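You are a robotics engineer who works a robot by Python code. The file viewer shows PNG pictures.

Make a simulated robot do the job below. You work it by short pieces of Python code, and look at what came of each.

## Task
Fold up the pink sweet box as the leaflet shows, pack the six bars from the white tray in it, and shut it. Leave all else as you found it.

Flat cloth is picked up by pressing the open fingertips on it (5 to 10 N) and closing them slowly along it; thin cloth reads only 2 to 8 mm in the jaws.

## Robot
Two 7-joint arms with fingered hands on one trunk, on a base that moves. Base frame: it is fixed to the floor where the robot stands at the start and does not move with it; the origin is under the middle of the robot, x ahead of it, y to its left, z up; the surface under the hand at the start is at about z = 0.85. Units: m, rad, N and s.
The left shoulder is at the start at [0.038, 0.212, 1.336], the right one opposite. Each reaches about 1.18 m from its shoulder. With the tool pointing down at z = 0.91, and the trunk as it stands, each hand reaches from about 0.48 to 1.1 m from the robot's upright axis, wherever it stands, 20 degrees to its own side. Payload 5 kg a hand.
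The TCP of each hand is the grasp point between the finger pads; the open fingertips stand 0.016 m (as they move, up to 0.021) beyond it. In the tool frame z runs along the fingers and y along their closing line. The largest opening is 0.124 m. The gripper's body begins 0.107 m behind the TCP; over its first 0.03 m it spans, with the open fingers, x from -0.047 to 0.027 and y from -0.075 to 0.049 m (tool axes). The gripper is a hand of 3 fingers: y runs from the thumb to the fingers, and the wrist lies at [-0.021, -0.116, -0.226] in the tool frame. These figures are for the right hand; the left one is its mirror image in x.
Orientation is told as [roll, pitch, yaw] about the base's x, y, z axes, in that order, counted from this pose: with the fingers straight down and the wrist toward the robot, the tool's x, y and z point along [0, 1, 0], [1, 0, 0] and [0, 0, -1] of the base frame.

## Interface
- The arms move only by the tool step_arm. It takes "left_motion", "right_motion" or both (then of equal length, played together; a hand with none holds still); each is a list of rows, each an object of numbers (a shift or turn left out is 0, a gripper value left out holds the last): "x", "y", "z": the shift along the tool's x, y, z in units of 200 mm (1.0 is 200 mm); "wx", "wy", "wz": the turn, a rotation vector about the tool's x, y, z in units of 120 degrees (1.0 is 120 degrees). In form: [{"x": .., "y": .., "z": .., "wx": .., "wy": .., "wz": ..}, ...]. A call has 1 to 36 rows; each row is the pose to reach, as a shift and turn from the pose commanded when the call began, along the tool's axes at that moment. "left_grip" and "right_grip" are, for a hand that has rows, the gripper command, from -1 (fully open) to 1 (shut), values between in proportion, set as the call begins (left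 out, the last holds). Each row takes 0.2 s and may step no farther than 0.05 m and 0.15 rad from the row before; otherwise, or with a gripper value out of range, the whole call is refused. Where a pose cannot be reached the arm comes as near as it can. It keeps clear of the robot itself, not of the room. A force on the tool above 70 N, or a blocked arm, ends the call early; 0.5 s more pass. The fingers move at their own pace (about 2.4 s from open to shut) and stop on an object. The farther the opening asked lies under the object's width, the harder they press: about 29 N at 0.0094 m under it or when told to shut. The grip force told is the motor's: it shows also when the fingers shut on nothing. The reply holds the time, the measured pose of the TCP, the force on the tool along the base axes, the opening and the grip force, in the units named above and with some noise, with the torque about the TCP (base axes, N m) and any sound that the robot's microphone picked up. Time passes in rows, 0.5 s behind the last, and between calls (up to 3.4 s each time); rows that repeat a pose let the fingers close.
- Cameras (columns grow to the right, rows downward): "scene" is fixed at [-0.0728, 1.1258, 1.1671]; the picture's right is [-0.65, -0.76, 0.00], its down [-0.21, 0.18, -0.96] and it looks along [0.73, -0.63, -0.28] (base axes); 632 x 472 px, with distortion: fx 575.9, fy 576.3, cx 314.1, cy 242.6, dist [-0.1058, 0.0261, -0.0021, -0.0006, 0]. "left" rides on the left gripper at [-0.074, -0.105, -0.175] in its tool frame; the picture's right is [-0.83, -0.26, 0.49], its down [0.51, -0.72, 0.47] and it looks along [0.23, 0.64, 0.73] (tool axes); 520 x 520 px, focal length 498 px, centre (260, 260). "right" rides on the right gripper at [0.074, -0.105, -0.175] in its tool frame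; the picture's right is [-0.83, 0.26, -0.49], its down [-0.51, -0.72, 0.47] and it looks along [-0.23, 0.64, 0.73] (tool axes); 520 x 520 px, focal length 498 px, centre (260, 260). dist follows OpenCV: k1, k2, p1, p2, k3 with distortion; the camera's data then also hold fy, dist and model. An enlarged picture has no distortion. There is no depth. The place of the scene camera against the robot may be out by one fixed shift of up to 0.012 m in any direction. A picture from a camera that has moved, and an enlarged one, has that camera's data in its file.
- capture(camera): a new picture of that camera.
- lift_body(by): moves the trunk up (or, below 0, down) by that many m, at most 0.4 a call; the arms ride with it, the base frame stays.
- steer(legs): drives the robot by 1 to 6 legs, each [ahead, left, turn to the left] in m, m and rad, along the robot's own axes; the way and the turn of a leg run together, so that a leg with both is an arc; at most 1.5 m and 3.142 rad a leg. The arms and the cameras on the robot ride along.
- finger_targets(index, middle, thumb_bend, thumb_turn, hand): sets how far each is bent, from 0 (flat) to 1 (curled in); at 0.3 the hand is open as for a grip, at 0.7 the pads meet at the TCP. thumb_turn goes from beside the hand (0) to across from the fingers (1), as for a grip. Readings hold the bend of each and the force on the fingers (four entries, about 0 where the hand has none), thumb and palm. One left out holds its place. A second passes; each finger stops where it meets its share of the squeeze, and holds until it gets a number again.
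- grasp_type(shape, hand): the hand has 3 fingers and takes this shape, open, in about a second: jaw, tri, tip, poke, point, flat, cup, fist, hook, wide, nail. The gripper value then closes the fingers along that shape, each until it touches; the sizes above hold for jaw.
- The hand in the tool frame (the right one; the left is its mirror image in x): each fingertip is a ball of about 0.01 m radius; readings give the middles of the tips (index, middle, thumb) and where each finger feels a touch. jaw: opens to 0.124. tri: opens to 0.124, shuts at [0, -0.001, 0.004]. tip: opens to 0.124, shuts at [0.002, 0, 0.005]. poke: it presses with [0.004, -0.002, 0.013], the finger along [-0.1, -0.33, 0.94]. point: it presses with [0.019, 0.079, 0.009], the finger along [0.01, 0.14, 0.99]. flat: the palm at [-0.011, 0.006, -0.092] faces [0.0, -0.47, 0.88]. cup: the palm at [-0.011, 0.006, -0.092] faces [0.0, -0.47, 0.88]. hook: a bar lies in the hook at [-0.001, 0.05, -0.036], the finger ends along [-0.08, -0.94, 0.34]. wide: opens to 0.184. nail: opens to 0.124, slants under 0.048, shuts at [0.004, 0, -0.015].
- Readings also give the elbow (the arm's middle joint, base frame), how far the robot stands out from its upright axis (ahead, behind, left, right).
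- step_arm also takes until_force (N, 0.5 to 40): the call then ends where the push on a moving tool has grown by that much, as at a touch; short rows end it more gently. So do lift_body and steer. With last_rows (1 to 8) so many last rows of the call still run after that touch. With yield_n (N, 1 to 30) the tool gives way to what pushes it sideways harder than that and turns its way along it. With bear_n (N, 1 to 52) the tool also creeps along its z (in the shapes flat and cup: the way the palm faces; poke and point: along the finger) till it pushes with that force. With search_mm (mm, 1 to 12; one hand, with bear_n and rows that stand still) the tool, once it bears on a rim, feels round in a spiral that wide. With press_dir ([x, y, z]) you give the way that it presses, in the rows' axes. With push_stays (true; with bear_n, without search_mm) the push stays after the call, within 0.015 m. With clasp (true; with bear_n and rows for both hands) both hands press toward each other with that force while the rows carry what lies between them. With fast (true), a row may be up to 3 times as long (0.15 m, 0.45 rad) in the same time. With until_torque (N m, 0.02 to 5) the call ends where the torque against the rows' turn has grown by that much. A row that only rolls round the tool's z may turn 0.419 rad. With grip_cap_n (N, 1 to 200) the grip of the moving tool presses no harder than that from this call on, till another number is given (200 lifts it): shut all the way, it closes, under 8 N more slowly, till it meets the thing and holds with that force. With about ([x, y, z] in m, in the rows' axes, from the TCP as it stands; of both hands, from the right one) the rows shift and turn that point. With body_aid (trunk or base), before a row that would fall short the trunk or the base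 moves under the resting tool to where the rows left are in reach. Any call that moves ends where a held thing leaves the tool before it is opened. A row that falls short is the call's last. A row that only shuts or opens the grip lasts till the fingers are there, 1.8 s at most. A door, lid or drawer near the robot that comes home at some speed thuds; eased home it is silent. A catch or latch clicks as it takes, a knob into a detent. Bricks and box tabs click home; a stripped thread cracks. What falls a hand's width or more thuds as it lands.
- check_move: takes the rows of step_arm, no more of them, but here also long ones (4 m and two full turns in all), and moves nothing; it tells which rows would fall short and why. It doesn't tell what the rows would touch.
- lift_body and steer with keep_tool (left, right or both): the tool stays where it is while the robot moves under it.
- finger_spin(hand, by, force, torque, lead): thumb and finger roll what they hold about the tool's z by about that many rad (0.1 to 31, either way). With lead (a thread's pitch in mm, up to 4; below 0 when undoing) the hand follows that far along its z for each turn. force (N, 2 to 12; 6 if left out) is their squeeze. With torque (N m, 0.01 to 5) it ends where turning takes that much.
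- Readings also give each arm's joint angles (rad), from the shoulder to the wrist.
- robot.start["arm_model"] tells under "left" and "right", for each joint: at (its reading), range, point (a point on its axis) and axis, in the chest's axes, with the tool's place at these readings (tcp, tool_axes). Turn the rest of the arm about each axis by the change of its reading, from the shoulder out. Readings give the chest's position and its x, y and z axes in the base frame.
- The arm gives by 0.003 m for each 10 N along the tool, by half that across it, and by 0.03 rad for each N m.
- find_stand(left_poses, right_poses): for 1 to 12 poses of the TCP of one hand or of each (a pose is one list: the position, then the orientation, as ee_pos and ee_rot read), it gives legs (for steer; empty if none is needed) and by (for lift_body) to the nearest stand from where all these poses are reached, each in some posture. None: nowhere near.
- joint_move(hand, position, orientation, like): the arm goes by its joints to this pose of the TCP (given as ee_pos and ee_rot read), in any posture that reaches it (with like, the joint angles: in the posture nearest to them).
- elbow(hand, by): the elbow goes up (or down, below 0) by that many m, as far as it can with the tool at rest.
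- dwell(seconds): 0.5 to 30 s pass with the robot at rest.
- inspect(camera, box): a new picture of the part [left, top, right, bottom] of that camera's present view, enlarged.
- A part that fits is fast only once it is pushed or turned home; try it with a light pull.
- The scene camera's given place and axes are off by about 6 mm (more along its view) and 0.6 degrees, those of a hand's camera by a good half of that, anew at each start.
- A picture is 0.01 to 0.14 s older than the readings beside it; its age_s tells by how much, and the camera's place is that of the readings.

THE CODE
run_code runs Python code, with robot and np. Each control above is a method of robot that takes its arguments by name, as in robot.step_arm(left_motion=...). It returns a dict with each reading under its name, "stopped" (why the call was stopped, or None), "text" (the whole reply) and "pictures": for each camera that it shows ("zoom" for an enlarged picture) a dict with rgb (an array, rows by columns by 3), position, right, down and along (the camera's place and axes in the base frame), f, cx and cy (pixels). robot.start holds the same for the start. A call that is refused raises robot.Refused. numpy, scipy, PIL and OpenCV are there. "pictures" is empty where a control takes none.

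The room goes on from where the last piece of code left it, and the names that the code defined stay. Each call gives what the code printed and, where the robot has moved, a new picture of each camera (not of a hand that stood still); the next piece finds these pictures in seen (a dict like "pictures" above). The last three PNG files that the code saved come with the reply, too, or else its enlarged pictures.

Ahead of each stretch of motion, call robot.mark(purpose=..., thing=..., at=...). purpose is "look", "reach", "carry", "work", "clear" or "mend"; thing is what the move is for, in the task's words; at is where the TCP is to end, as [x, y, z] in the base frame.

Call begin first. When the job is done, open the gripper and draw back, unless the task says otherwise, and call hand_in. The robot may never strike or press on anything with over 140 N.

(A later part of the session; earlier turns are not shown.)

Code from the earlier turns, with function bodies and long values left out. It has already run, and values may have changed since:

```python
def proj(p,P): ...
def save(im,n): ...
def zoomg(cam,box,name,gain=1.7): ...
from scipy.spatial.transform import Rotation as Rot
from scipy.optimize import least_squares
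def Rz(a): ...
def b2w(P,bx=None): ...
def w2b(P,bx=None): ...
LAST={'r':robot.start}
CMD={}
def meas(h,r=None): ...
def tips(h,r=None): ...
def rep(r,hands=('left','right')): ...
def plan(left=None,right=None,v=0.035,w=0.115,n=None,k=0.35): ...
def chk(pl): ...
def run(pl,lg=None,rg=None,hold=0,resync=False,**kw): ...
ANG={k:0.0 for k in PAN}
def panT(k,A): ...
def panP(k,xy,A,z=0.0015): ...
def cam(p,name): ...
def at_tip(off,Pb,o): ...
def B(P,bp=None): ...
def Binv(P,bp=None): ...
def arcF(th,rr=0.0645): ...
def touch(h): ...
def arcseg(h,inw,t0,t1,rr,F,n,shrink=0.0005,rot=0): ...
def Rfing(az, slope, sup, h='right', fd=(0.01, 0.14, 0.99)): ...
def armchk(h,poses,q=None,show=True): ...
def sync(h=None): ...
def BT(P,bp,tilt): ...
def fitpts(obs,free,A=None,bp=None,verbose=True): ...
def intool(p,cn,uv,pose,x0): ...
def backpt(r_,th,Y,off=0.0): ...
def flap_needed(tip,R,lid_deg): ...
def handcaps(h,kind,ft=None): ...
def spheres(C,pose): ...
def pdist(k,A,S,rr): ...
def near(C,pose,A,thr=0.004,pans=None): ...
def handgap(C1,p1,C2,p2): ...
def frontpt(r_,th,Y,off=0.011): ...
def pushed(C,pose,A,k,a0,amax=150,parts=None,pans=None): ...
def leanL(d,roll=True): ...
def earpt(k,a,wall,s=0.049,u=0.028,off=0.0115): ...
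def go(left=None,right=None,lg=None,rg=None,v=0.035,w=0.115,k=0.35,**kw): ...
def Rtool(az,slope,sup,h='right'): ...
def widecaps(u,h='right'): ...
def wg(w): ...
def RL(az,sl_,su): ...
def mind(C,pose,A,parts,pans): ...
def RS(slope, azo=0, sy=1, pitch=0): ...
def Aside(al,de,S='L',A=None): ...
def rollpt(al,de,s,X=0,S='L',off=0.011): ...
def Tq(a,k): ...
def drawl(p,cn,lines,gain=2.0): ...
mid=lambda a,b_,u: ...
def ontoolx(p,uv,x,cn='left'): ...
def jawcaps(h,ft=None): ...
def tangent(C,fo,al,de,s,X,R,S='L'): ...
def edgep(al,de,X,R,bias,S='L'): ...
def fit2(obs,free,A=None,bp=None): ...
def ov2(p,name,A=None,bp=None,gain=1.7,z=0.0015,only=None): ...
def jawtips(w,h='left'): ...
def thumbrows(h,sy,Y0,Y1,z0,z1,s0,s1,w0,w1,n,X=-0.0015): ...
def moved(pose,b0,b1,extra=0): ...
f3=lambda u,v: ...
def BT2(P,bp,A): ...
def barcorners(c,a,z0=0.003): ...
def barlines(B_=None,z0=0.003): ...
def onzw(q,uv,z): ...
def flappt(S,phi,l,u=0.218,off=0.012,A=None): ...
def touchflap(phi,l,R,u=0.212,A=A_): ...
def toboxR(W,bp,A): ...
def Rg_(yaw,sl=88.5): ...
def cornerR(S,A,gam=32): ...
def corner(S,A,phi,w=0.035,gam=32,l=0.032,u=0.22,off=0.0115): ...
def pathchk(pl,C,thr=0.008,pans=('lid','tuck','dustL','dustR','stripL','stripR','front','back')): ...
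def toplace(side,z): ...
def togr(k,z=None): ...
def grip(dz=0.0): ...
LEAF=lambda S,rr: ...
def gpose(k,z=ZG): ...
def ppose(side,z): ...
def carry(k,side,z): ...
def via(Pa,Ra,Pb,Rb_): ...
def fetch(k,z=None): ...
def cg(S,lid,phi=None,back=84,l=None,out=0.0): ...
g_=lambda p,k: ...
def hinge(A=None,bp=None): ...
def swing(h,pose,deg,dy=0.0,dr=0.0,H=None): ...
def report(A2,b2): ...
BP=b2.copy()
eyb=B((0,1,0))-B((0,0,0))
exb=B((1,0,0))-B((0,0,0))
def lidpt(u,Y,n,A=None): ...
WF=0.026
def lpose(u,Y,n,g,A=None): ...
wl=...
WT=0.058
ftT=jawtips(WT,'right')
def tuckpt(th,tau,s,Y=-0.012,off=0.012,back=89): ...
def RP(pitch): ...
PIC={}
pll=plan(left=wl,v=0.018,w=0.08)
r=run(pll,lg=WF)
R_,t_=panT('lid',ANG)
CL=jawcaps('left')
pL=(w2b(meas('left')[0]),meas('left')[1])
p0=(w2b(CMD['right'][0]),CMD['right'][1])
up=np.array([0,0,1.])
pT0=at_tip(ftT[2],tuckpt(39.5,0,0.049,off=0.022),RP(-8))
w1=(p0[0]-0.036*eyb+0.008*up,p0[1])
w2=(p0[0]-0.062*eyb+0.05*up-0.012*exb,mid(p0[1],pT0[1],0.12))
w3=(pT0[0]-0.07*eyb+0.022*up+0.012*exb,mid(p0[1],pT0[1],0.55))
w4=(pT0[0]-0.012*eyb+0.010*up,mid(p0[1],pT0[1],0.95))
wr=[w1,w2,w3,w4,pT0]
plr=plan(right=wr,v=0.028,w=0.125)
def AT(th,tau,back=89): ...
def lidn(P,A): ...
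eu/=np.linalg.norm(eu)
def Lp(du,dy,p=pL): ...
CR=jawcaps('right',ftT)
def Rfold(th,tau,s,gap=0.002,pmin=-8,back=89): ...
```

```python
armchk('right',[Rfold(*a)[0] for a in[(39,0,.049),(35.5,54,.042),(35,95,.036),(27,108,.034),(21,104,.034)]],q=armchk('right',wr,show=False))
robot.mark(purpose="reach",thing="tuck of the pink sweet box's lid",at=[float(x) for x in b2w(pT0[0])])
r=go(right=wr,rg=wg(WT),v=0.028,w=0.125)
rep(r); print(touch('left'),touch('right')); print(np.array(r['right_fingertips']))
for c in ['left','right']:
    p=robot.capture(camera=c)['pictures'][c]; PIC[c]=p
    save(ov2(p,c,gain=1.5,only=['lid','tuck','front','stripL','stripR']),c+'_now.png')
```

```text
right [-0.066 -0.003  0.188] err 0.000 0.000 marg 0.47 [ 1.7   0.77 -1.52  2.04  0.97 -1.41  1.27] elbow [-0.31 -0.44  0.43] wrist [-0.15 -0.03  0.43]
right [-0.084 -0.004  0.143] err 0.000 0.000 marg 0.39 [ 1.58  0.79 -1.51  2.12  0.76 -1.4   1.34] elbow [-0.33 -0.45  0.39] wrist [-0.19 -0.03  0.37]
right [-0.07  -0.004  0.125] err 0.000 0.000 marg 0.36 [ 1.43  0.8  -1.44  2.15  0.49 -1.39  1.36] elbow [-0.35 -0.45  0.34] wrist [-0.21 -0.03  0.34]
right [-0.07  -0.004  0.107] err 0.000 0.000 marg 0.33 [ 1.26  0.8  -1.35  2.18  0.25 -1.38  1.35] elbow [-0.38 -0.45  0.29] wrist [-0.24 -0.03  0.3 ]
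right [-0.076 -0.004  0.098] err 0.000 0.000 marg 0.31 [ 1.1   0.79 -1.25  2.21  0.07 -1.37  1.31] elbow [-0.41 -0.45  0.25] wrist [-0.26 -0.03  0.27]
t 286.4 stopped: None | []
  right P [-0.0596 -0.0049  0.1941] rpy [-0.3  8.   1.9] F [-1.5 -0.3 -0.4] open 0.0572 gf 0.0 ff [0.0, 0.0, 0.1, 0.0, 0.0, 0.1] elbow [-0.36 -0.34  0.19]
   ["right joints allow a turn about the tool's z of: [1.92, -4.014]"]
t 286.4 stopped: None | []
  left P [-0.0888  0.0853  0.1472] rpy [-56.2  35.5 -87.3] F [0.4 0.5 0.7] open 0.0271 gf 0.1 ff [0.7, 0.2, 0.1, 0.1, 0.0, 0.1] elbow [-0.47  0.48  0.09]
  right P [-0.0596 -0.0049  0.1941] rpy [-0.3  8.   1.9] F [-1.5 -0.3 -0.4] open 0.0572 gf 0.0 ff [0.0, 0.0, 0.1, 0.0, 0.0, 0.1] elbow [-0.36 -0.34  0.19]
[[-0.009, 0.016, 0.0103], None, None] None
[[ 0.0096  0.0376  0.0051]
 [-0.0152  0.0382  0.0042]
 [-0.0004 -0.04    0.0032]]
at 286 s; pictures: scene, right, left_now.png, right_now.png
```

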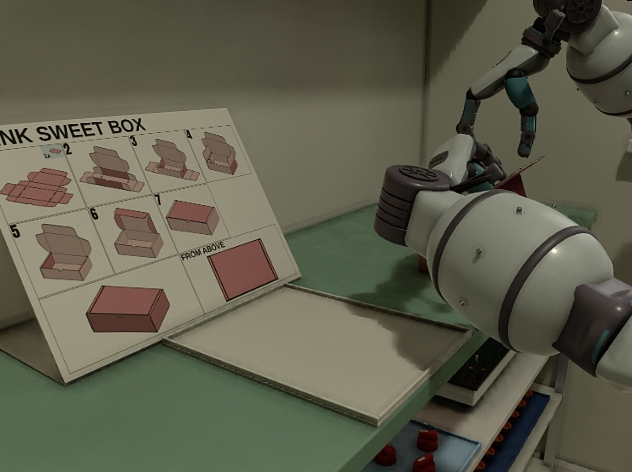

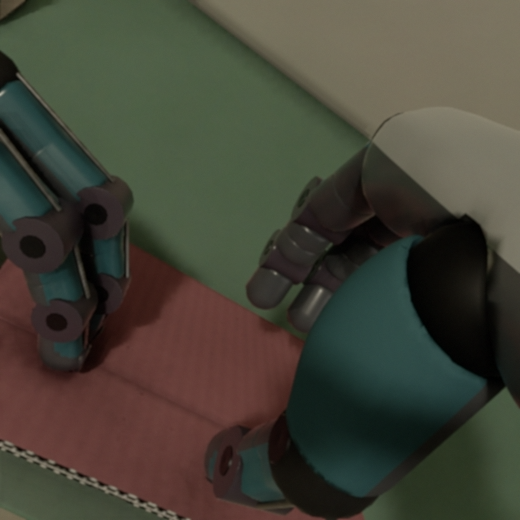

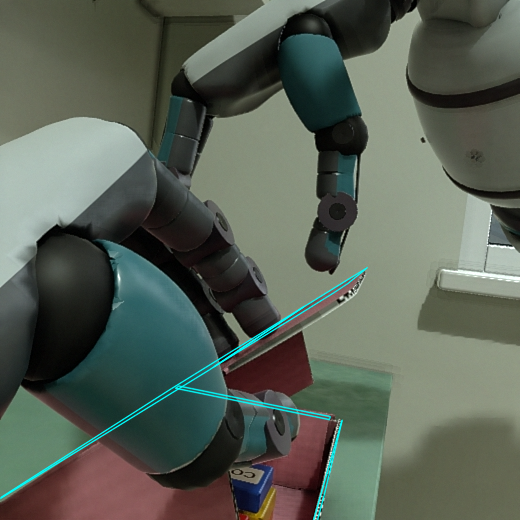

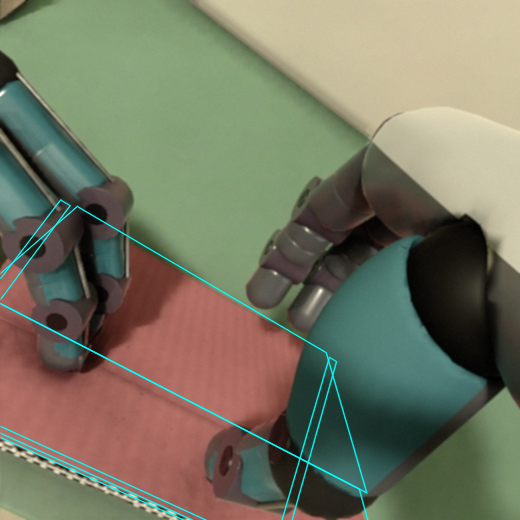

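```python
pz=zoomg('left',[200,300,380,480],None); save(ov2(pz,'left',A=dict(ANG,dustR=90,lid=50.5),gain=2.2,only=['dustR','stripR','front']),'z1.png'); save(g_(pz,2.4),'z2.png')
ps=zoomg('scene',[440,110,600,230],'z3.png',2.0)
print(np.round(LAST['r']['right_joint angles'],2))
seq=[Rfold(*a)[0] for a in[(39,0,.049),(35.5,54,.042),(35,95,.036),(27,108,.034),(21,104,.034)]]
armchk('right',seq)
chk(plan(right=seq,v=0.03))
```

```text
[ 1.06  0.48 -0.68  2.03  0.58 -1.87  0.81]
right [-0.066 -0.003  0.188] err 0.000 0.000 marg 0.47 [ 1.5   0.74 -1.27  2.04  0.89 -1.54  1.17] elbow [-0.32 -0.43  0.36] wrist [-0.15 -0.03  0.43]
right [-0.084 -0.004  0.143] err 0.000 0.000 marg 0.39 [ 1.51  0.79 -1.43  2.12  0.74 -1.43  1.3 ] elbow [-0.34 -0.45  0.37] wrist [-0.19 -0.03  0.37]
right [-0.07  -0.004  0.125] err 0.000 0.000 marg 0.36 [ 1.41  0.8  -1.41  2.15  0.49 -1.4   1.34] elbow [-0.35 -0.45  0.34] wrist [-0.21 -0.03  0.34]
right [-0.07  -0.004  0.107] err 0.000 0.000 marg 0.33 [ 1.25  0.8  -1.34  2.18  0.25 -1.38  1.34] elbow [-0.38 -0.45  0.29] wrist [-0.24 -0.03  0.3 ]
right [-0.076 -0.004  0.098] err 0.000 0.000 marg 0.31 [ 1.09  0.79 -1.24  2.21  0.07 -1.37  1.31] elbow [-0.41 -0.45  0.24] wrist [-0.26 -0.03  0.27]
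CHECK every row is in reach
right fingertips at the last pose, as now bent (base frame): [[0.473, 0.271, 0.954], [0.48, 0.248, 0.956], [0.404, 0.242, 0.93]]
at 286 s; pictures: scene, z1.png, z2.png, z3.png
```

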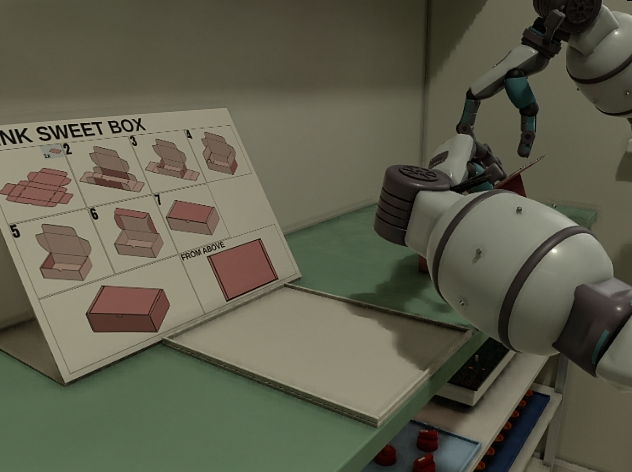

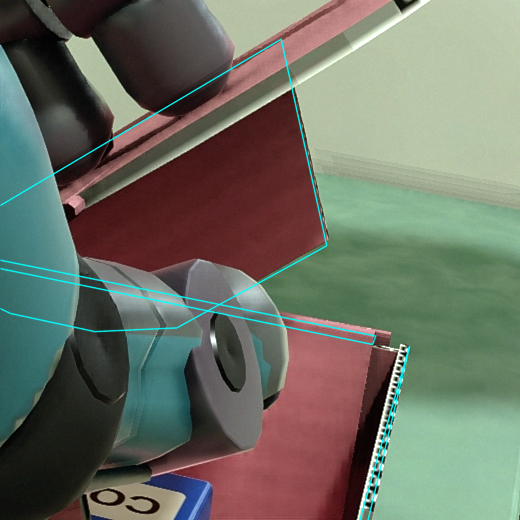

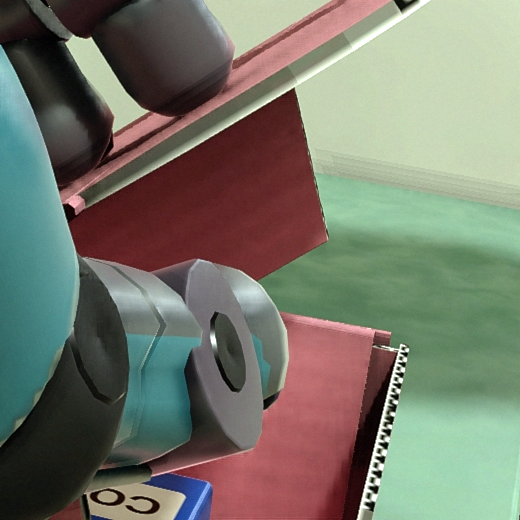

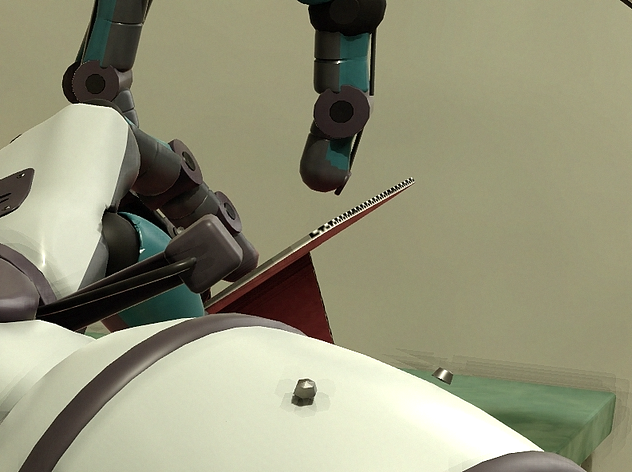

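```python
from scipy.interpolate import PchipInterpolator as PC
ANG.update(lid=50.5,dustR=90)
def keyrows(keys,ts,n):
    # keys: list of working-frame poses at times ts -> n rows in base frame
    P=PC(ts,np.array([b2w(k[0]) for k in keys])); R0_=keys[0][1]
    V=PC(ts,np.array([Rot.from_matrix(k[1]@R0_.T).as_rotvec() for k in keys]))
    return [(P(t),Rot.from_rotvec(V(t)).as_matrix()@R0_) for t in np.linspace(ts[0],ts[-1],n+1)[1:]]
cw=lambda h:(w2b(CMD[h][0]),CMD[h][1])
bias=np.array([0.0012,0.001,0.0])
def RF(*a,**k):
    p=Rfold(*a,**k)[0]; return (p[0]+bias,p[1])
kR=[cw('right'),RF(38.5,0,.050),RF(33.5,5,.049),RF(33.5,20,.047),RF(34.5,38,.044),RF(35.5,54,.042)]
pL0=cw('left')
kL=[pL0,pL0,Lp(-0.002,0.002,pL0),Lp(-0.005,0.005,pL0),Lp(-0.006,0.010,pL0),Lp(-0.006,0.015,pL0)]
ts=[0,1.3,3.5,5,7,9.5]
pl={'right':keyrows(kR,ts,10),'left':keyrows(kL,ts,10)}
robot.mark(purpose="work",thing="tuck of the pink sweet box's lid (fold it down)",at=[float(x) for x in b2w(kR[-1][0])])
r=run(pl); print(touch('left'),touch('right')); print(Binv(tips('right')))
for c in ['left','right']:
    p=robot.capture(camera=c)['pictures'][c]; PIC[c]=p
    save(ov2(p,c,A=dict(AT(35.5,54),dustR=90),gain=1.5,only=['lid','tuck','front','stripL','stripR','dustR']),c+'_now.png')
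```

```text
t 289.0 stopped: None | []
  right P [-0.0849 -0.0047  0.1405] rpy [-0.2  3.3  2.1] F [-0.2  0.7 -0.1] open 0.0585 gf 0.0 ff [0.0, 0.0, 0.0, 0.0, 0.6, 0.1] elbow [-0.4  -0.36  0.16]
  left P [-0.0846  0.0989  0.1438] rpy [-56.3  35.2 -87.2] F [0.3 0.  2.1] open 0.0257 gf 0.1 ff [0.0, 0.1, 0.0, 0.0, 1.2, 0.1] elbow [-0.47  0.49  0.09]
   ["left joints allow a turn about the tool's z of: [2.269, -4.014]", "right joints allow a turn about the tool's z of: [1.745, -4.189]"]
[None, None, [0.0074, -0.0233, 0.014]] [None, None, [0.004, -0.0449, 0.0161]]
[[-0.0069 -0.0029  0.1332]
 [-0.0062 -0.0277  0.1341]
 [-0.0841 -0.0125  0.1388]]
at 289 s; pictures: scene, right, left, left_now.png, right_now.png
```

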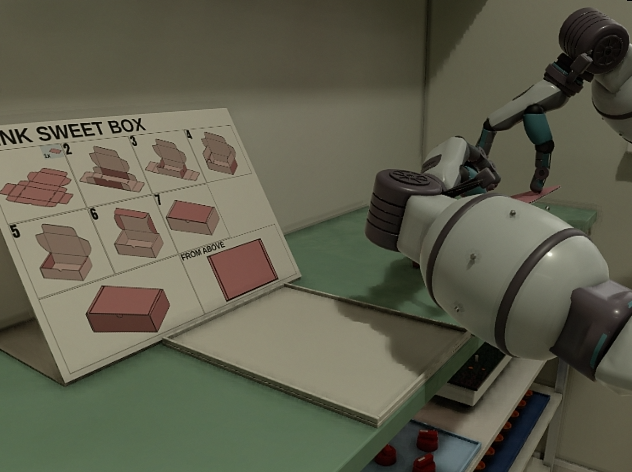

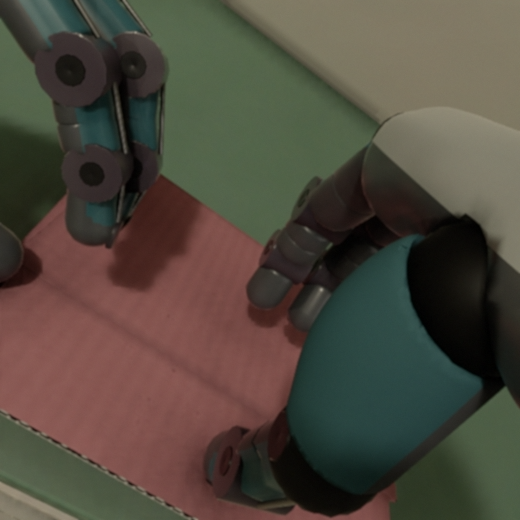

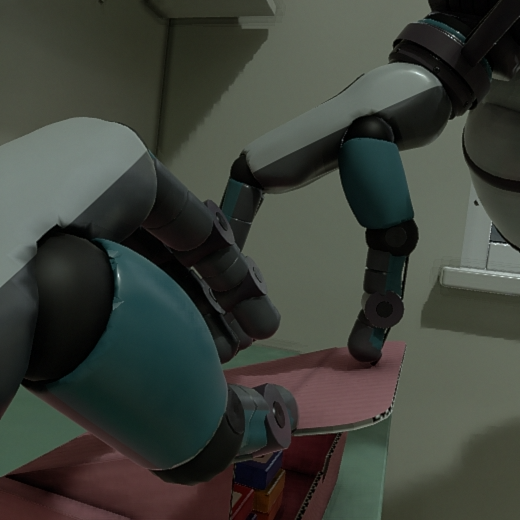

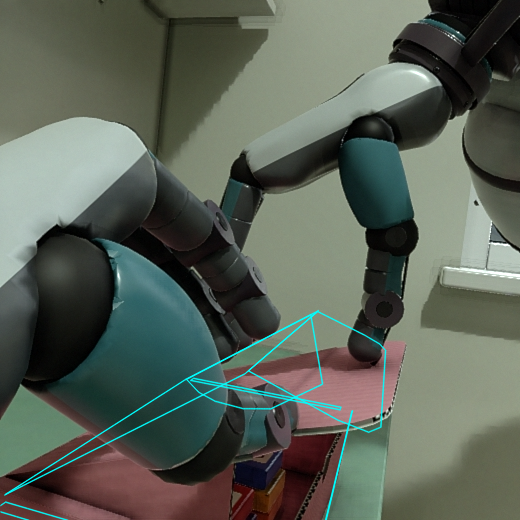

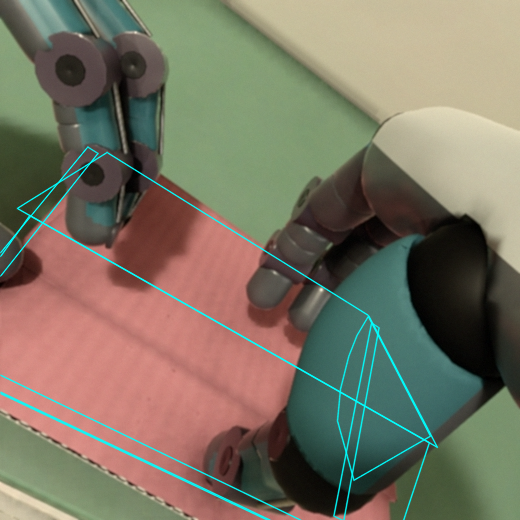

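```python
pzL=zoomg('left',[180,300,440,520],'z1.png',2.2)
pzL2=zoomg('left',[0,300,260,520],'z2.png',2.2)
pzR=zoomg('right',[0,100,420,520],'z3.png',1.7)
print(Binv(tips('left')))
```

```text
[[-0.0379  0.0736  0.16  ]
 [-0.0191  0.0741  0.1459]
 [-0.0527  0.1008  0.1293]]
at 289 s; pictures: z1.png, z2.png, z3.png
```

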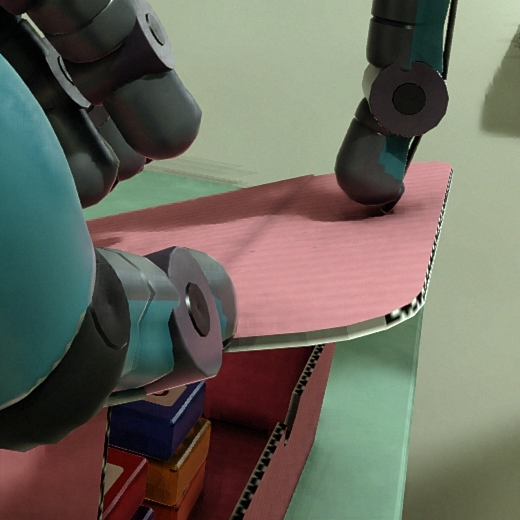

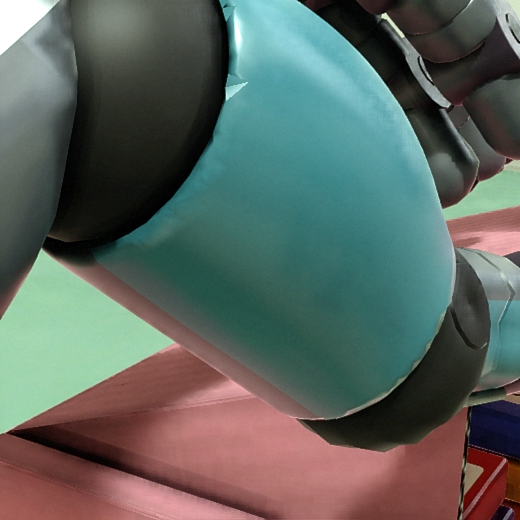

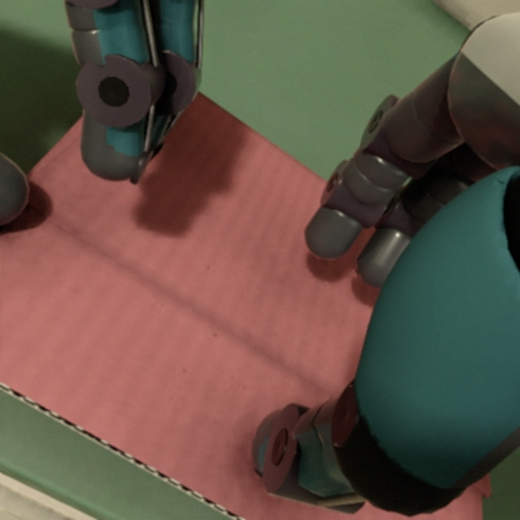

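```python
def fit3(pts,lines,free,A=None,bp=None):
    A=dict(A or ANG); bp=np.array(BP if bp is None else bp,float)
    def st_(x):
        A2=dict(A); b2=bp.copy()
        for n,v in zip(free,x):
            if n in('x','y','a'): b2['xya'.index(n)]=v*(0.001 if n!='a' else 1)
            else: A2[n]=v
        return A2,b2
    def rs(x):
        A2,b2=st_(x); o=[]
        for p,cn,k,xy,z,uv in pts:
            q=cam(p,cn); W=b2w(BT2(panP(k,xy,A2,z)[0],b2,A2)); d=(W-q['position'])@q['along']
            o+=list((proj(q,W)-uv)*d/q['f']*1000)
        for p,cn,k,a,b_,z,uvs in lines:
            q=cam(p,cn); W=b2w(BT2(panP(k,[a,b_],A2,z),b2,A2)); n=np.cross(W[0]-q['position'],W[1]-q['position']); n/=np.linalg.norm(n)
            d=np.linalg.norm(W.mean(0)-q['position'])
            for u,v in uvs:
                ray=q['along']+q['right']*(u-q['cx'])/q['f']+q['down']*(v-q['cy'])/q['f']; o.append(n@ray/np.linalg.norm(ray)*d*1000)
        return np.array(o)
    x0=[bp['xya'.index(n)]*(1000 if n!='a' else 1) if n in('x','y','a') else A.get(n,0) for n in free]
    s=least_squares(rs,x0,loss='soft_l1'); A2,b2=st_(s.x)
    print('fit',{n:round(float(v),1) for n,v in zip(free,s.x)},'res mm',np.round(s.fun,1)); return A2,b2
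pts=[(pzL,'left','lid',(0.267,-0.105),0,(314,175)),(pzL,'left','tuck',(0.326,0.082),0,(425,293)),(pzR,'right','lid',(0.1325,0.105),0,(200,93))]
lines=[(pzR,'right','lid',(0.267,0.1),(0.267,-0.1),0,[(60,225),(200,310),(330,392)]),
(pzR,'right','tuck',(0.326,0.1),(0.326,-0.1),0,[(3,385),(240,516)]),
(pzR,'right','lid',(0.1325,0.105),(0.267,0.105),0,[(75,122),(32,168)]),
(pzR,'right','lid',(0.1325,0.105),(0.1325,-0.105),0,[(260,137),(320,177)]),
(pzL,'left','lid',(0.1325,-0.105),(0.267,-0.105),0,[(90,220),(245,188)]),
(pzL,'left','tuck',(0.326,0.1),(0.326,-0.1),0,[(450,172),(426,290)]),
(pzL,'left','tuck',(0.267,0.1),(0.308,0.1),0,[(240,338),(330,329)]),
(pzL,'left','front',(-0.1325,0.1),(-0.1325,-0.1),0.0015,[(318,350),(237,516)])]
A2,b2=fit3(pts,lines,['x','y','a','lid','tuck','back'],dict(ANG,lid=62,tuck=15))
print('theta',180-A2['back']-A2['lid'])
for p,c,f in[(pzL,'left','z1.png'),(pzL2,'left','z2.png'),(pzR,'right','z3.png')]:
    save(ov2(p,c,A2,b2,gain=2.0,only=['lid','tuck','front','stripL','stripR','dustL'],z=0),f)
```

```text
fit {'x': -33.1, 'y': 3.9, 'a': -2.3, 'lid': 64.9, 'tuck': 1.0, 'back': 93.7} res mm [  1.3   0.    1.8  -0.9 -19.9 -16.2   1.4   0.4   0.3   1.1   0.3   3.4   0.2   2.4   1.2  -0.   -0.6  -2.7  -1.9  -0.4   0.1  -0.3   0.3]
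theta 21.40170838333013
at 289 s; pictures: z1.png, z2.png, z3.png
```

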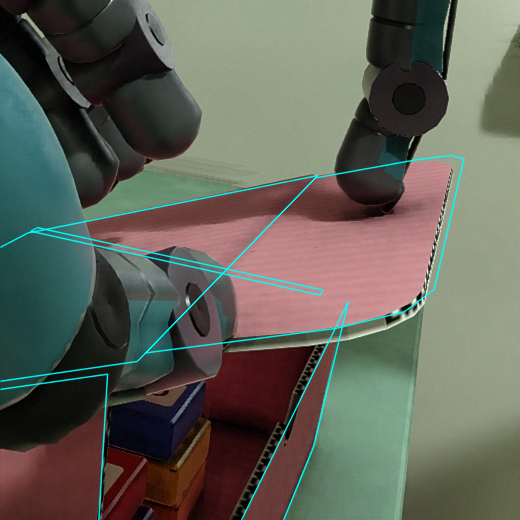

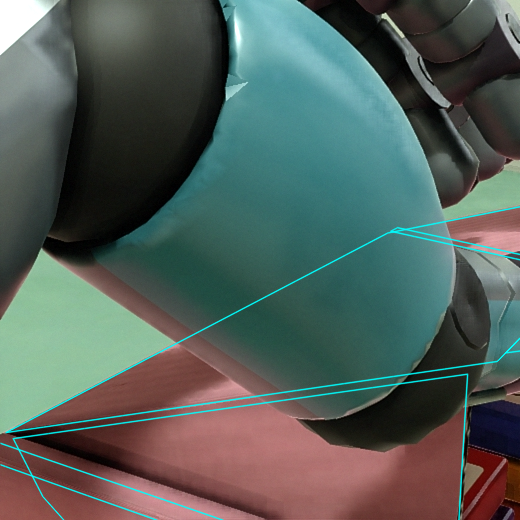

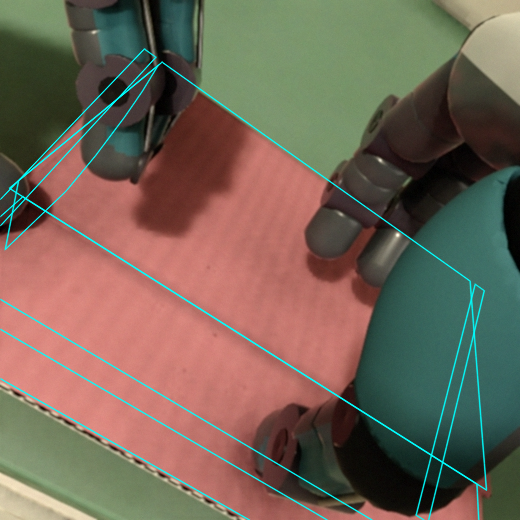

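```python
pts=[(pzL,'left','lid',(0.267,-0.105),0,(314,175)),(pzR,'right','lid',(0.267,-0.105),0,(490,495))]
lines2=lines+[(pzL2,'left','stripL',(-0.066,0.179),(0.066,0.179),0,[(0,459),(172,518)]),
 (pzL2,'left','lid',(0.1325,0.105),(0.1325,-0.105),0,[(20,426),(170,346)])]
A2,b2=fit3(pts,lines2,['x','y','a','lid','tuck','back'],A2,b2)
print('theta',180-A2['back']-A2['lid'])
A3,b3=fit3(pts,lines2,['x','y','a','lid','tuck','back','front'],A2,b2)
for p,c,f in[(pzL,'left','z1.png'),(pzL2,'left','z2.png'),(pzR,'right','z3.png')]:
    save(ov2(p,c,A2,b2,gain=2.0,only=['lid','tuck','front','stripL','stripR','dustL','back'],z=0),f)
```

```text
fit {'x': -33.0, 'y': 3.8, 'a': -2.1, 'lid': 64.2, 'tuck': 0.3, 'back': 94.3} res mm [ 1.5 -0.3 -1.1 -1.9  0.8 -0.   0.1  0.9  0.4  3.6  0.5  1.8  0.7 -0.1 -0.4 -2.7 -2.5 -0.   0.7 -0.1  0.1  0.9  1.2 -0.4 -0.6]
theta 21.56196892531274
fit {'x': -32.8, 'y': 3.8, 'a': -2.1, 'lid': 63.9, 'tuck': 0.3, 'back': 94.5, 'front': 83.8} res mm [ 1.5 -0.3 -1.1 -1.9  0.8 -0.   0.1  0.9  0.4  3.6  0.5  1.8  0.7 -0.1 -0.4 -2.6 -2.5 -0.   0.7 -0.1  0.1  0.9  1.2 -0.4 -0.6]
at 289 s; pictures: z1.png, z2.png, z3.png
```

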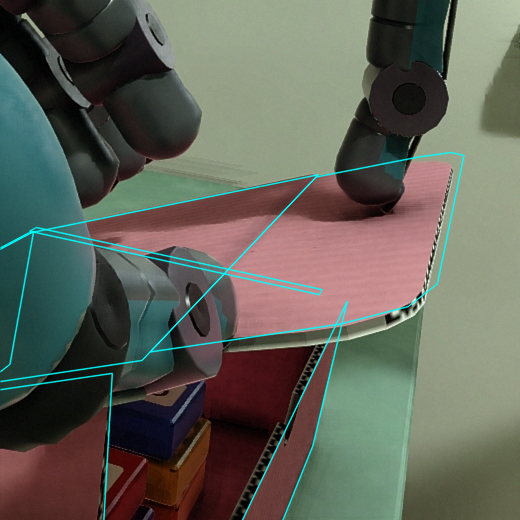

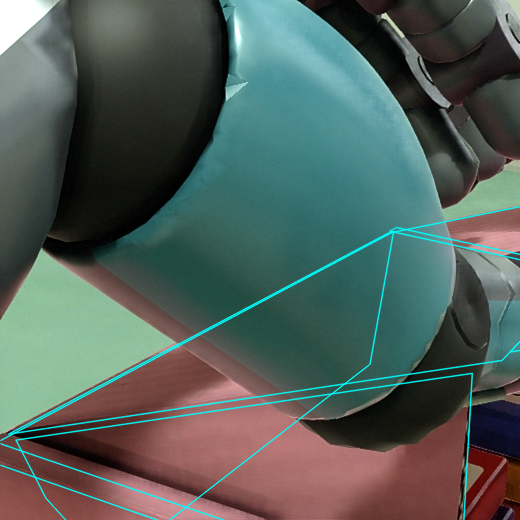

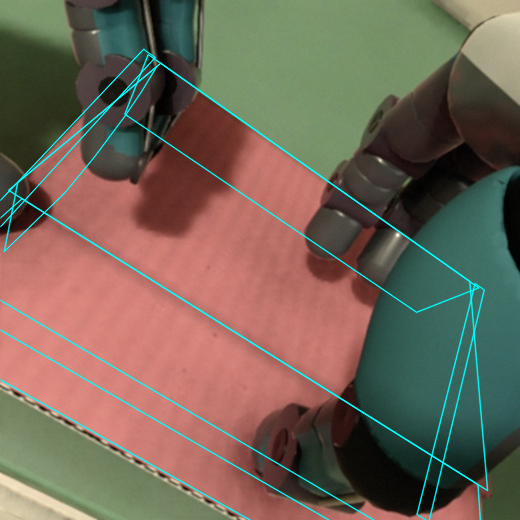

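```python
BP=np.array([-0.033,0.0038,-2.1]); exb=Rz(np.radians(BP[2]))[:,0]; eyb=Rz(np.radians(BP[2]))[:,1]
ANG.update(back=93.5,lid=65,tuck=1,front=84)
WT2=0.085; ftW=jawtips(WT2,'right'); CRW=jawcaps('right',ftW)
def AT(th,tau,back=92,front=84): return dict(ANG,back=back,lid=180-back-th,tuck=tau,dustR=90,front=front)
def thumbpt(th,tau,s,back=92,Y=-0.004,off=0.012): return B(panP('tuck',(0.267+s,Y),AT(th,tau,back),z=0.0015-off)[0])
def RT(P,th,gap=0.004,pmin=3,back=92,ft=None):
    ft=ftW if ft is None else ft; A=AT(th,0,back)
    for pt in np.arange(pmin,40,0.25):
        p=at_tip(ft[2],P,RP(pt)); F=w2b(b2w(p[0])+ft[:2]@p[1].T)
        if -lidn(F,A)[:,2].max()-0.010>=gap: break
    return p,pt,lidn(F,A)[0]
print('thumb now',Binv(tips('right'))[2], lidn(tips('right'),ANG)[2])
# left stop
ftL=np.array(LAST['r']['left_fingertips']); CL=jawcaps('left')
for sl,az in[(55,0),(55,-12),(55,12),(45,-10)]:
    pS=at_tip(ftL[0],B([0.0785,0.022,0.048]),RS(sl,az,1)); T=Binv(w2b(b2w(pS[0])+ftL@pS[1].T))
    sp=spheres(CL,pS)
    print(sl,az,np.round(T,3).tolist(),near(CL,pS,AT(25,90),0.008),'leaf',min(LEAF(B(S),rr) for S,rr in sp.values()))
    armchk('left',[pS])
keys=[(2,2,.046),(3,30,.044),(4,55,.041),(5,75,.038),(5,86,.036),(12,89,.036),(20,95,.036),(26,100,.035),(28,108,.034),(23,106,.034),(19,102,.034)]
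pS=at_tip(ftL[0],B([0.0785,0.022,0.048]),RS(55,-12,1))
seq=[]
for th,tau,s in keys:
    P=thumbpt(th,tau,s); p,pt,f=RT(P,th); A=AT(th,tau,front=90 if tau<100 else 84); seq.append(p)
    print(th,tau,'T',np.round(Binv(P),4),'pitch',pt,'fing',np.round(f,3),near(CRW,p,A,0.006),'tip',np.round(panP('tuck',(0.325,0),A)[0],4),handgap(CRW,p,CL,pS))
armchk('right',seq[::2])
```

```text
thumb now [-0.0914 -0.0131  0.1388] [ 0.3052 -0.0131 -0.01  ]
55 0 [[0.078, 0.022, 0.048], [0.102, 0.022, 0.048], [0.086, 0.059, 0.026]] ['index-back -0', 'index-lid 1', 'thumb-back -1', 'thumb-lid 4', 'thumb-beL 0', 'thumb-sideL -3', 'thumb-stripL 2', 'thumb-innerL 2', 'thumb-dustL 6'] leaf 0.09996046696671701
left [0.055 0.044 0.041] err 0.000 0.000 marg 0.66 [ 1.01  0.26 -0.56  1.08  1.77 -1.31 -1.4 ] elbow [-0.34  0.4   0.16] wrist [0.08 0.27 0.16]
55 -12 [[0.078, 0.022, 0.048], [0.102, 0.017, 0.048], [0.093, 0.057, 0.026]] ['index-back -0', 'index-lid 1'] leaf 0.056768919133732214
left [0.059 0.041 0.041] err 0.000 0.000 marg 0.50 [ 1.16  0.2  -0.64  0.82  1.86 -1.51 -1.59] elbow [-0.29  0.37  0.2 ] wrist [0.13 0.25 0.16]
55 12 [[0.078, 0.022, 0.048], [0.101, 0.027, 0.048], [0.078, 0.06, 0.026]] ['index-back -0', 'index-lid 1', 'thumb-back -16', 'thumb-lid -7', 'thumb-beL -17', 'thumb-sideL -19', 'thumb-stripL -16', 'thumb-innerL -14', 'thumb-dustL -7'] leaf 0.1373430880246064
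left [0.05  0.045 0.041] err 0.000 0.000 marg 0.71 [ 0.89  0.3  -0.51  1.29  1.66 -1.1  -1.23] elbow [-0.38  0.42  0.13] wrist [0.03 0.27 0.16]
45 -10 [[0.078, 0.022, 0.048], [0.102, 0.018, 0.048], [0.091, 0.053, 0.02]] ['index-back 0', 'index-lid 1'] leaf 0.038595791884141424
left [0.058 0.04  0.037] err 0.000 0.000 marg 0.45 [ 1.12  0.16 -0.51  0.73  1.9  -1.56 -1.67] elbow [-0.3   0.35  0.19] wrist [0.13 0.27 0.11]
2 2 T [-0.1136 -0.004   0.0817] pitch 3.0 fing [ 0.208  0.004 -0.017] ['thumb-tuck -0'] tip [-0.1256  0.      0.0697] (0.058, 'middle-index')
3 30 T [-0.1122 -0.004   0.0627] pitch 13.25 fing [ 0.209  0.004 -0.015] ['index-lid 6', 'middle-lid 5', 'thumb-tuck 0'] tip [-0.1192  0.      0.0457] (0.065, 'index-index')
4 55 T [-0.1025 -0.004   0.05  ] pitch 21.0 fing [ 0.204  0.004 -0.015] ['index-lid 6', 'middle-lid 5', 'thumb-tuck -0'] tip [-0.1039  0.      0.0293] (0.062, 'index-index')
5 75 T [-0.0915 -0.004   0.0451] pitch 24.0 fing [ 0.195  0.004 -0.015] ['index-lid 5', 'middle-lid 5', 'thumb-tuck 0'] tip [-0.087   0.      0.0222] (0.053, 'index-index')
5 86 T [-0.0847 -0.004   0.043 ] pitch 25.0 fing [ 0.189  0.004 -0.015] ['index-lid 5', 'middle-lid 5', 'thumb-front 4', 'thumb-tuck 0'] tip [-0.0763  0.      0.0194] (0.048, 'index-index')
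12 89 T [-0.0846 -0.004   0.0605] pitch 18.5 fing [ 0.188  0.004 -0.015] ['index-lid 6', 'middle-lid 5', 'thumb-front 4', 'thumb-tuck -0'] tip [-0.0778  0.      0.0364] (0.043, 'index-index')
20 95 T [-0.0805 -0.004   0.0793] pitch 11.0 fing [ 0.185  0.004 -0.015] ['index-lid 5', 'middle-lid 5', 'thumb-tuck 0'] tip [-0.0746  0.      0.0549] (0.035, 'index-index')
26 100 T [-0.0753 -0.004   0.0936] pitch 5.0 fing [ 0.181  0.004 -0.015] ['index-lid 6', 'middle-lid 5', 'thumb-tuck -0'] tip [-0.0701  0.      0.0682] (0.029, 'index-index')
28 108 T [-0.0697 -0.004   0.0967] pitch 3.0 fing [ 0.177  0.004 -0.016] ['middle-lid 5', 'thumb-tuck -0'] tip [-0.062  0.     0.071] (0.023, 'index-index')
23 106 T [-0.0731 -0.004   0.0852] pitch 7.5 fing [ 0.177  0.004 -0.015] ['index-lid 5', 'middle-lid 5', 'thumb-tuck -0'] tip [-0.0641  0.      0.0599] (0.027, 'index-index')
19 102 T [-0.0764 -0.004   0.0765] pitch 11.5 fing [ 0.18   0.004 -0.015] ['index-lid 6', 'middle-lid 5', 'thumb-front 1', 'thumb-tuck -0'] tip [-0.0675  0.      0.0512] (0.031, 'index-index')
right [-0.094  0.002  0.088] err 0.000 0.000 marg 0.36 [ 0.99  0.66 -1.    2.15  0.34 -1.59  1.12] elbow [-0.41 -0.4   0.2 ] wrist [-0.22 -0.01  0.31]
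right [-0.087  0.002  0.072] err 0.000 0.000 marg 0.32 [ 0.81  0.67 -1.    2.2  -0.11 -1.42  1.16] elbow [-0.47 -0.4   0.15] wrist [-0.28 -0.01  0.24]
right [-0.071  0.001  0.069] err 0.000 0.000 marg 0.35 [ 0.71  0.62 -0.91  2.16 -0.22 -1.34  1.1 ] elbow [-0.49 -0.38  0.12] wrist [-0.27 -0.01  0.22]
right [-0.062  0.001  0.093] err 0.000 0.000 marg 0.38 [ 0.89  0.61 -0.9   2.13  0.15 -1.52  1.04] elbow [-0.43 -0.38  0.16] wrist [-0.22 -0.01  0.29]
right [-0.05   0.     0.103] err 0.000 0.000 marg 0.46 [ 1.12  0.67 -1.07  2.06  0.42 -1.53  1.14] elbow [-0.37 -0.4   0.23] wrist [-0.18 -0.02  0.32]
right [-0.058  0.001  0.091] err 0.000 0.000 marg 0.39 [ 1.09  0.71 -1.15  2.12  0.22 -1.47  1.24] elbow [-0.39 -0.42  0.23] wrist [-0.22 -0.01  0.29]
at 289 s; pictures: none, as the robot has not moved
```

```python
RSs=RS(56,-8,1)
def Ls(X,Y,z,R=RSs): return at_tip(ftL[0],B([X,Y,z]),R)
pL0=cw('left'); up=np.array([0,0,1.])
wl=[(pL0[0]+0.012*up+0.012*exb+0.004*eyb,pL0[1]),Ls(0.035,0.062,0.150,mid(pL0[1],RSs,0.55)),Ls(0.086,0.036,0.095,mid(pL0[1],RSs,0.95)),Ls(0.088,0.022,0.054),Ls(0.0790,0.020,0.048)]
pR0=cw('right'); Y0=-0.010
pRe=RT(thumbpt(3,2,.046,Y=Y0),3)[0]; pRe=(pRe[0]+bias,pRe[1])
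pRm=RT(thumbpt(13,2,.045,Y=Y0),13)[0]; pRm=(pRm[0]+bias,pRm[1])
pl=plan(left=wl,right=[pRm,pRe],v=0.026,w=0.1); n=len(pl['left']); print(n)
for i in range(n):
    a=(w2b(pl['left'][i][0]),pl['left'][i][1]); b_=(w2b(pl['right'][i][0]),pl['right'][i][1])
    print(i,np.round(Binv(a[0]),3),near(CL,a,dict(ANG,lid=65+min(i,8)*2),0.008),handgap(CL,a,CRW,b_),round(min(LEAF(B(S),rr) for S,rr in spheres(CL,a).values()),3))
chk(pl)
```

```text
11
0 [-0.044  0.098  0.155] [] (0.062, 'middle-index') 0.216
1 [-0.028  0.097  0.154] [] (0.057, 'middle-index') 0.201
2 [-0.01   0.095  0.151] [] (0.052, 'middle-index') 0.184
3 [0.011 0.09  0.147] [] (0.05, 'middle-index') 0.166
4 [0.031 0.084 0.14 ] [] (0.046, 'index-index') 0.148
5 [0.053 0.078 0.132] [] (0.049, 'index-index') 0.13
6 [0.077 0.069 0.115] [] (0.058, 'index-index') 0.107
7 [0.093 0.06  0.096] [] (0.063, 'index-index') 0.09
8 [0.097 0.051 0.075] [] (0.061, 'index-index') 0.081
9 [0.099 0.044 0.052] [] (0.064, 'index-index') 0.07
10 [0.09  0.04  0.041] ['index-back 2', 'index-lid 3'] (0.059, 'index-middle') 0.073
CHECK every row is in reach
left fingertips at the last pose, as now bent (base frame): [[0.554, 0.308, 0.899], [0.578, 0.31, 0.899], [0.558, 0.345, 0.876]]
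right fingertips at the last pose, as now bent (base frame): [[0.458, 0.265, 0.937], [0.464, 0.242, 0.938], [0.384, 0.241, 0.934]]
at 289 s; pictures: scene
```

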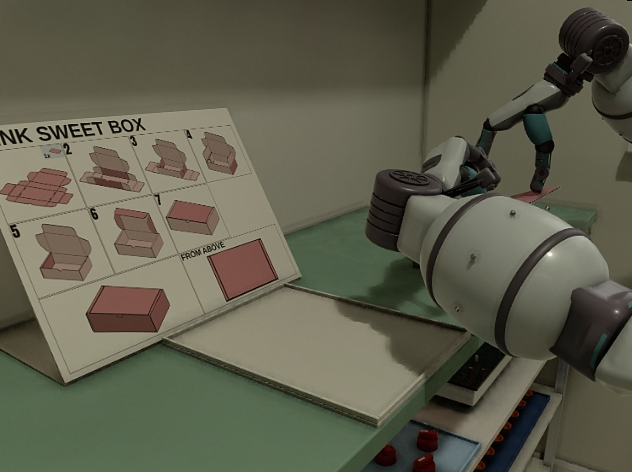

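```python
robot.mark(purpose="mend",thing="pink sweet box: left hand behind its back wall, tuck down onto the front wall's edge",at=[float(x) for x in pl['left'][-1][0]])
r=run(pl,rg=wg(WT2)); print(touch('left'),touch('right')); print(Binv(tips('right')),Binv(tips('left')))
for c in ['left','right']:
    p=robot.capture(camera=c)['pictures'][c]; PIC[c]=p
    save(ov2(p,c,A=AT(3,2,93),gain=1.5,only=['lid','tuck','front','stripL','stripR','back','sideL'],z=0),c+'_now.png')
```

```text
t 291.7 stopped: None | []
  left P [0.0604 0.0412 0.0407] rpy [ -33.4    6.4 -102. ] F [ 0.6 -0.1 -0.8] open 0.0256 gf 0.1 ff [0.0, 0.0, 0.1, 0.1, 0.0, 0.1] elbow [-0.31  0.38  0.18]
  right P [-0.0916 -0.0048  0.0895] rpy [-0.3 -2.7 -1.8] F [0.5 0.6 1.2] open 0.0862 gf 0.1 ff [0.0, 0.0, 0.0, 0.0, 1.4, 0.1] elbow [-0.44 -0.36  0.14]
   ["left joints allow a turn about the tool's z of: [1.396, -4.363]", "right joints allow a turn about the tool's z of: [0.524, -4.363]"]
None [None, None, [0.0051, -0.0587, 0.016]]
[[-0.0058 -0.0013  0.0862]
 [-0.0064 -0.0252  0.0883]
 [-0.1092 -0.0111  0.0832]] [[0.0812 0.0209 0.0478]
 [0.1045 0.0179 0.0483]
 [0.0949 0.0587 0.0237]]
at 292 s; pictures: scene, right, left, left_now.png, right_now.png
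```

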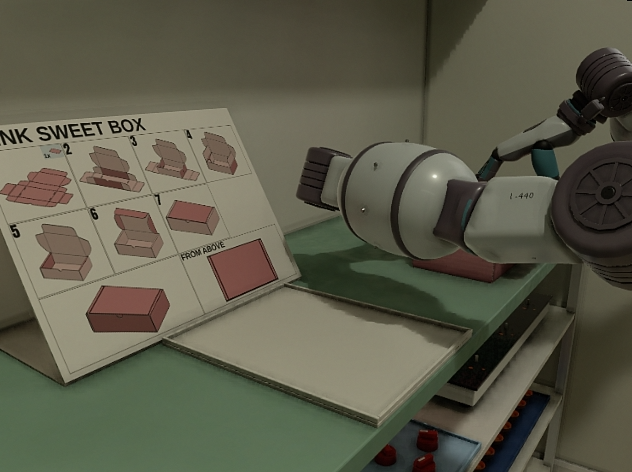

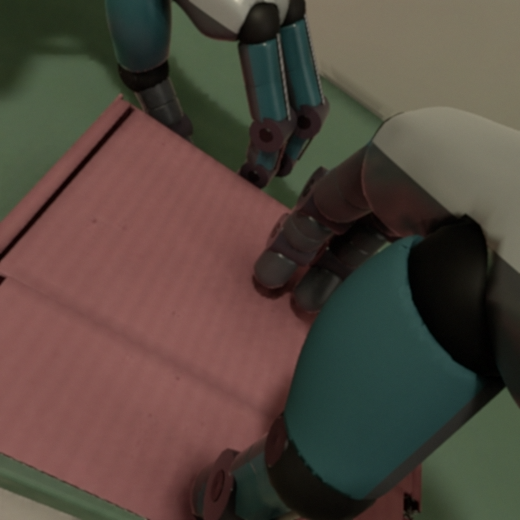

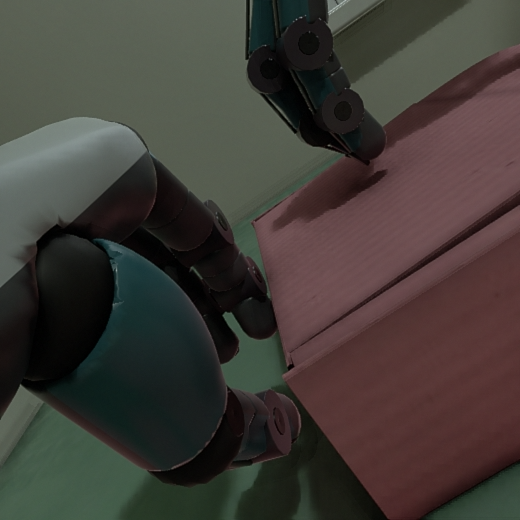

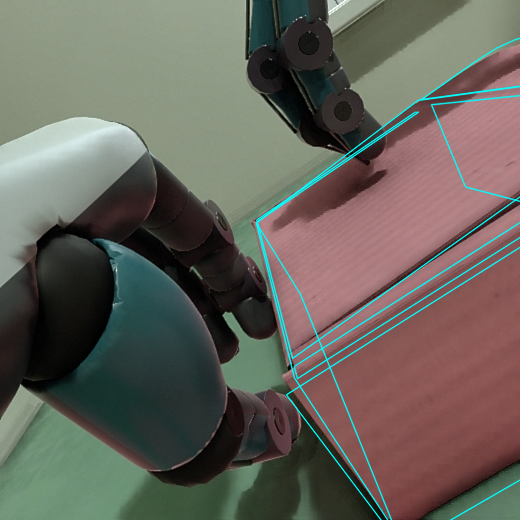

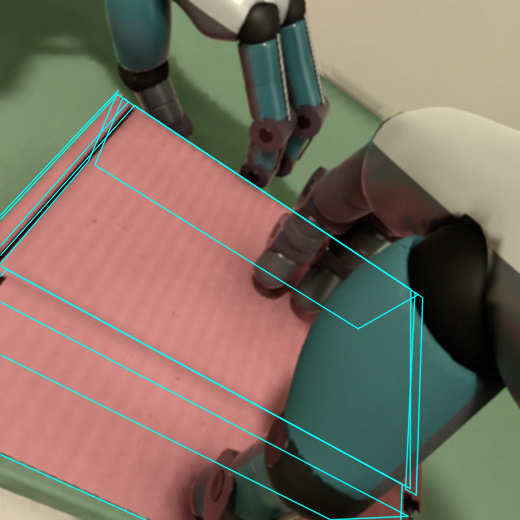

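```python
for h in('left','right'): print(h,'err',np.round(w2b(meas(h)[0])-cw(h)[0],4),np.round(np.array(LAST['r'][h+'_fingertips']),4).tolist())
pl_,pr_=PIC['left'],PIC['right']
pts=[(pl_,'left','lid',(0.1325,-0.1128),0,(253,222)),(pl_,'left','sideL',(0.0707,0.179),0,(284,378)),(pr_,'right','sideL',(0.0707,0.179),0,(121,96))]
lines=[(pr_,'right','lid',(0.267,0.1),(0.267,-0.1),0,[(20,283),(150,352),(260,410)]),
(pr_,'right','tuck',(0.324,0.1),(0.324,-0.1),0,[(3,453),(148,518)]),
(pr_,'right','lid',(0.1325,0.105),(0.267,0.105),0,[(133,110),(3,262)]),
(pr_,'right','lid',(0.1325,0.105),(0.1325,-0.105),0,[(150,117),(235,173),(288,209)]),
(pl_,'left','lid',(0.1325,0.105),(0.1325,-0.105),0,[(262,262),(284,350)]),
(pl_,'left','lid',(0.1325,-0.105),(0.267,-0.105),0,[(290,195),(400,115)]),
(pl_,'left','sideL',(0.0707,0.116),(0.0707,0.179),0,[(330,438),(388,517)])]
A2,b2=fit3(pts,lines,['x','y','a','lid','tuck','back'],AT(3,2,93))
print('theta',180-A2['back']-A2['lid'],'hinge',hinge(A2,b2), Binv(tips('left'),b2)[0],Binv(tips('right'),b2)[2])
```

```text
left err [ 0.0022  0.0008 -0.0002] [[-0.0079, 0.0216, 0.006], [0.0156, 0.0216, 0.0055], [0.0004, -0.0245, 0.004]]
right err [ 0.0008 -0.0018 -0.0016] [[0.0092, 0.0523, 0.0058], [-0.0147, 0.0516, 0.0037], [-0.0001, -0.0512, 0.0039]]
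fit {'x': -34.2, 'y': 1.0, 'a': -1.8, 'lid': 87.3, 'tuck': 5.7, 'back': 91.1} res mm [ 0.9 -1.3  1.7  2.2 -0.6 -0.9  1.1  0.9  0.6 -0.1  0.1  1.   1.5  1.1  1.   1.5 -1.6 -2.1 -1.  -1.1  0.2 -0.1]
theta 1.654851930435413 hinge [ 0.0336 -0.0011  0.065 ] [0.0824 0.0233 0.0478] [-0.1082 -0.0076  0.0832]
at 292 s; pictures: none, as the robot has not moved
```

```python
BP=np.array([-0.0342,0.001,-1.8]); exb=Rz(np.radians(BP[2]))[:,0]; eyb=Rz(np.radians(BP[2]))[:,1]
ftW=np.array(LAST['r']['right_fingertips']); CRW=jawcaps('right',ftW); Y0=-0.006
def RK(th,tau,s,back=91,gap=0.005,dx=0.0):
    p=RT(thumbpt(th,tau,s,back=back,Y=Y0),th,gap=gap,back=back,ft=ftW)[0]; return (p[0]+dx*exb,p[1])
kR=[cw('right'),RK(3,30,.041),RK(4,55,.039),RK(5,75,.037),RK(5,86,.036)]
pL0=cw('left'); pL1=(pL0[0]-0.003*exb,pL0[1])
ts=[0,3.2,5.8,8,10]
pl={'right':keyrows(kR,ts,10),'left':keyrows([pL0,pL1,pL1,pL1,pL1],ts,10)}
robot.mark(purpose="work",thing="tuck of the pink sweet box's lid (crease it over the front wall's edge)",at=[float(x) for x in pl['right'][-1][0]])
r=run(pl); print(touch('left'),touch('right')); print(Binv(tips('right')),Binv(tips('left')))
for c in ['left','right']:
    p=robot.capture(camera=c)['pictures'][c]; PIC[c]=p
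    save(ov2(p,c,A=AT(5,86,91,90),gain=1.6,only=['lid','tuck','front','stripL','sideL'],z=0),c+'_now.png')
```

```text
t 294.2 stopped: None | []
  right P [-0.0768 -0.0078  0.0705] rpy [ -0.6 -25.   -1.3] F [-7.5 -0.5  8.1] open 0.0857 gf 0.0 ff [0.1, 0.0, 0.1, 0.0, 10.2, 0.0] elbow [-0.5  -0.39  0.12]
  left P [0.0566 0.0393 0.0424] rpy [ -33.6    6.5 -101.8] F [ 3.5  1.2 -0.3] open 0.024 gf 0.0 ff [3.8, 0.0, 0.0, 0.0, 0.0, 0.0] elbow [-0.31  0.38  0.18]
   ["left joints allow a turn about the tool's z of: [1.396, -4.189]", "right joints allow a turn about the tool's z of: [1.92, -5.236]"]
[[-0.0178, 0.0271, -0.002], None, None] [None, None, [-0.0001, -0.0486, 0.0096]]
[[ 0.0075 -0.0007  0.0874]
 [ 0.0061 -0.0246  0.089 ]
 [-0.0912 -0.01    0.0438]] [[0.0776 0.0215 0.0498]
 [0.1021 0.0182 0.05  ]
 [0.0925 0.0589 0.0254]]
at 294 s; pictures: scene, right, left_now.png, right_now.png
```

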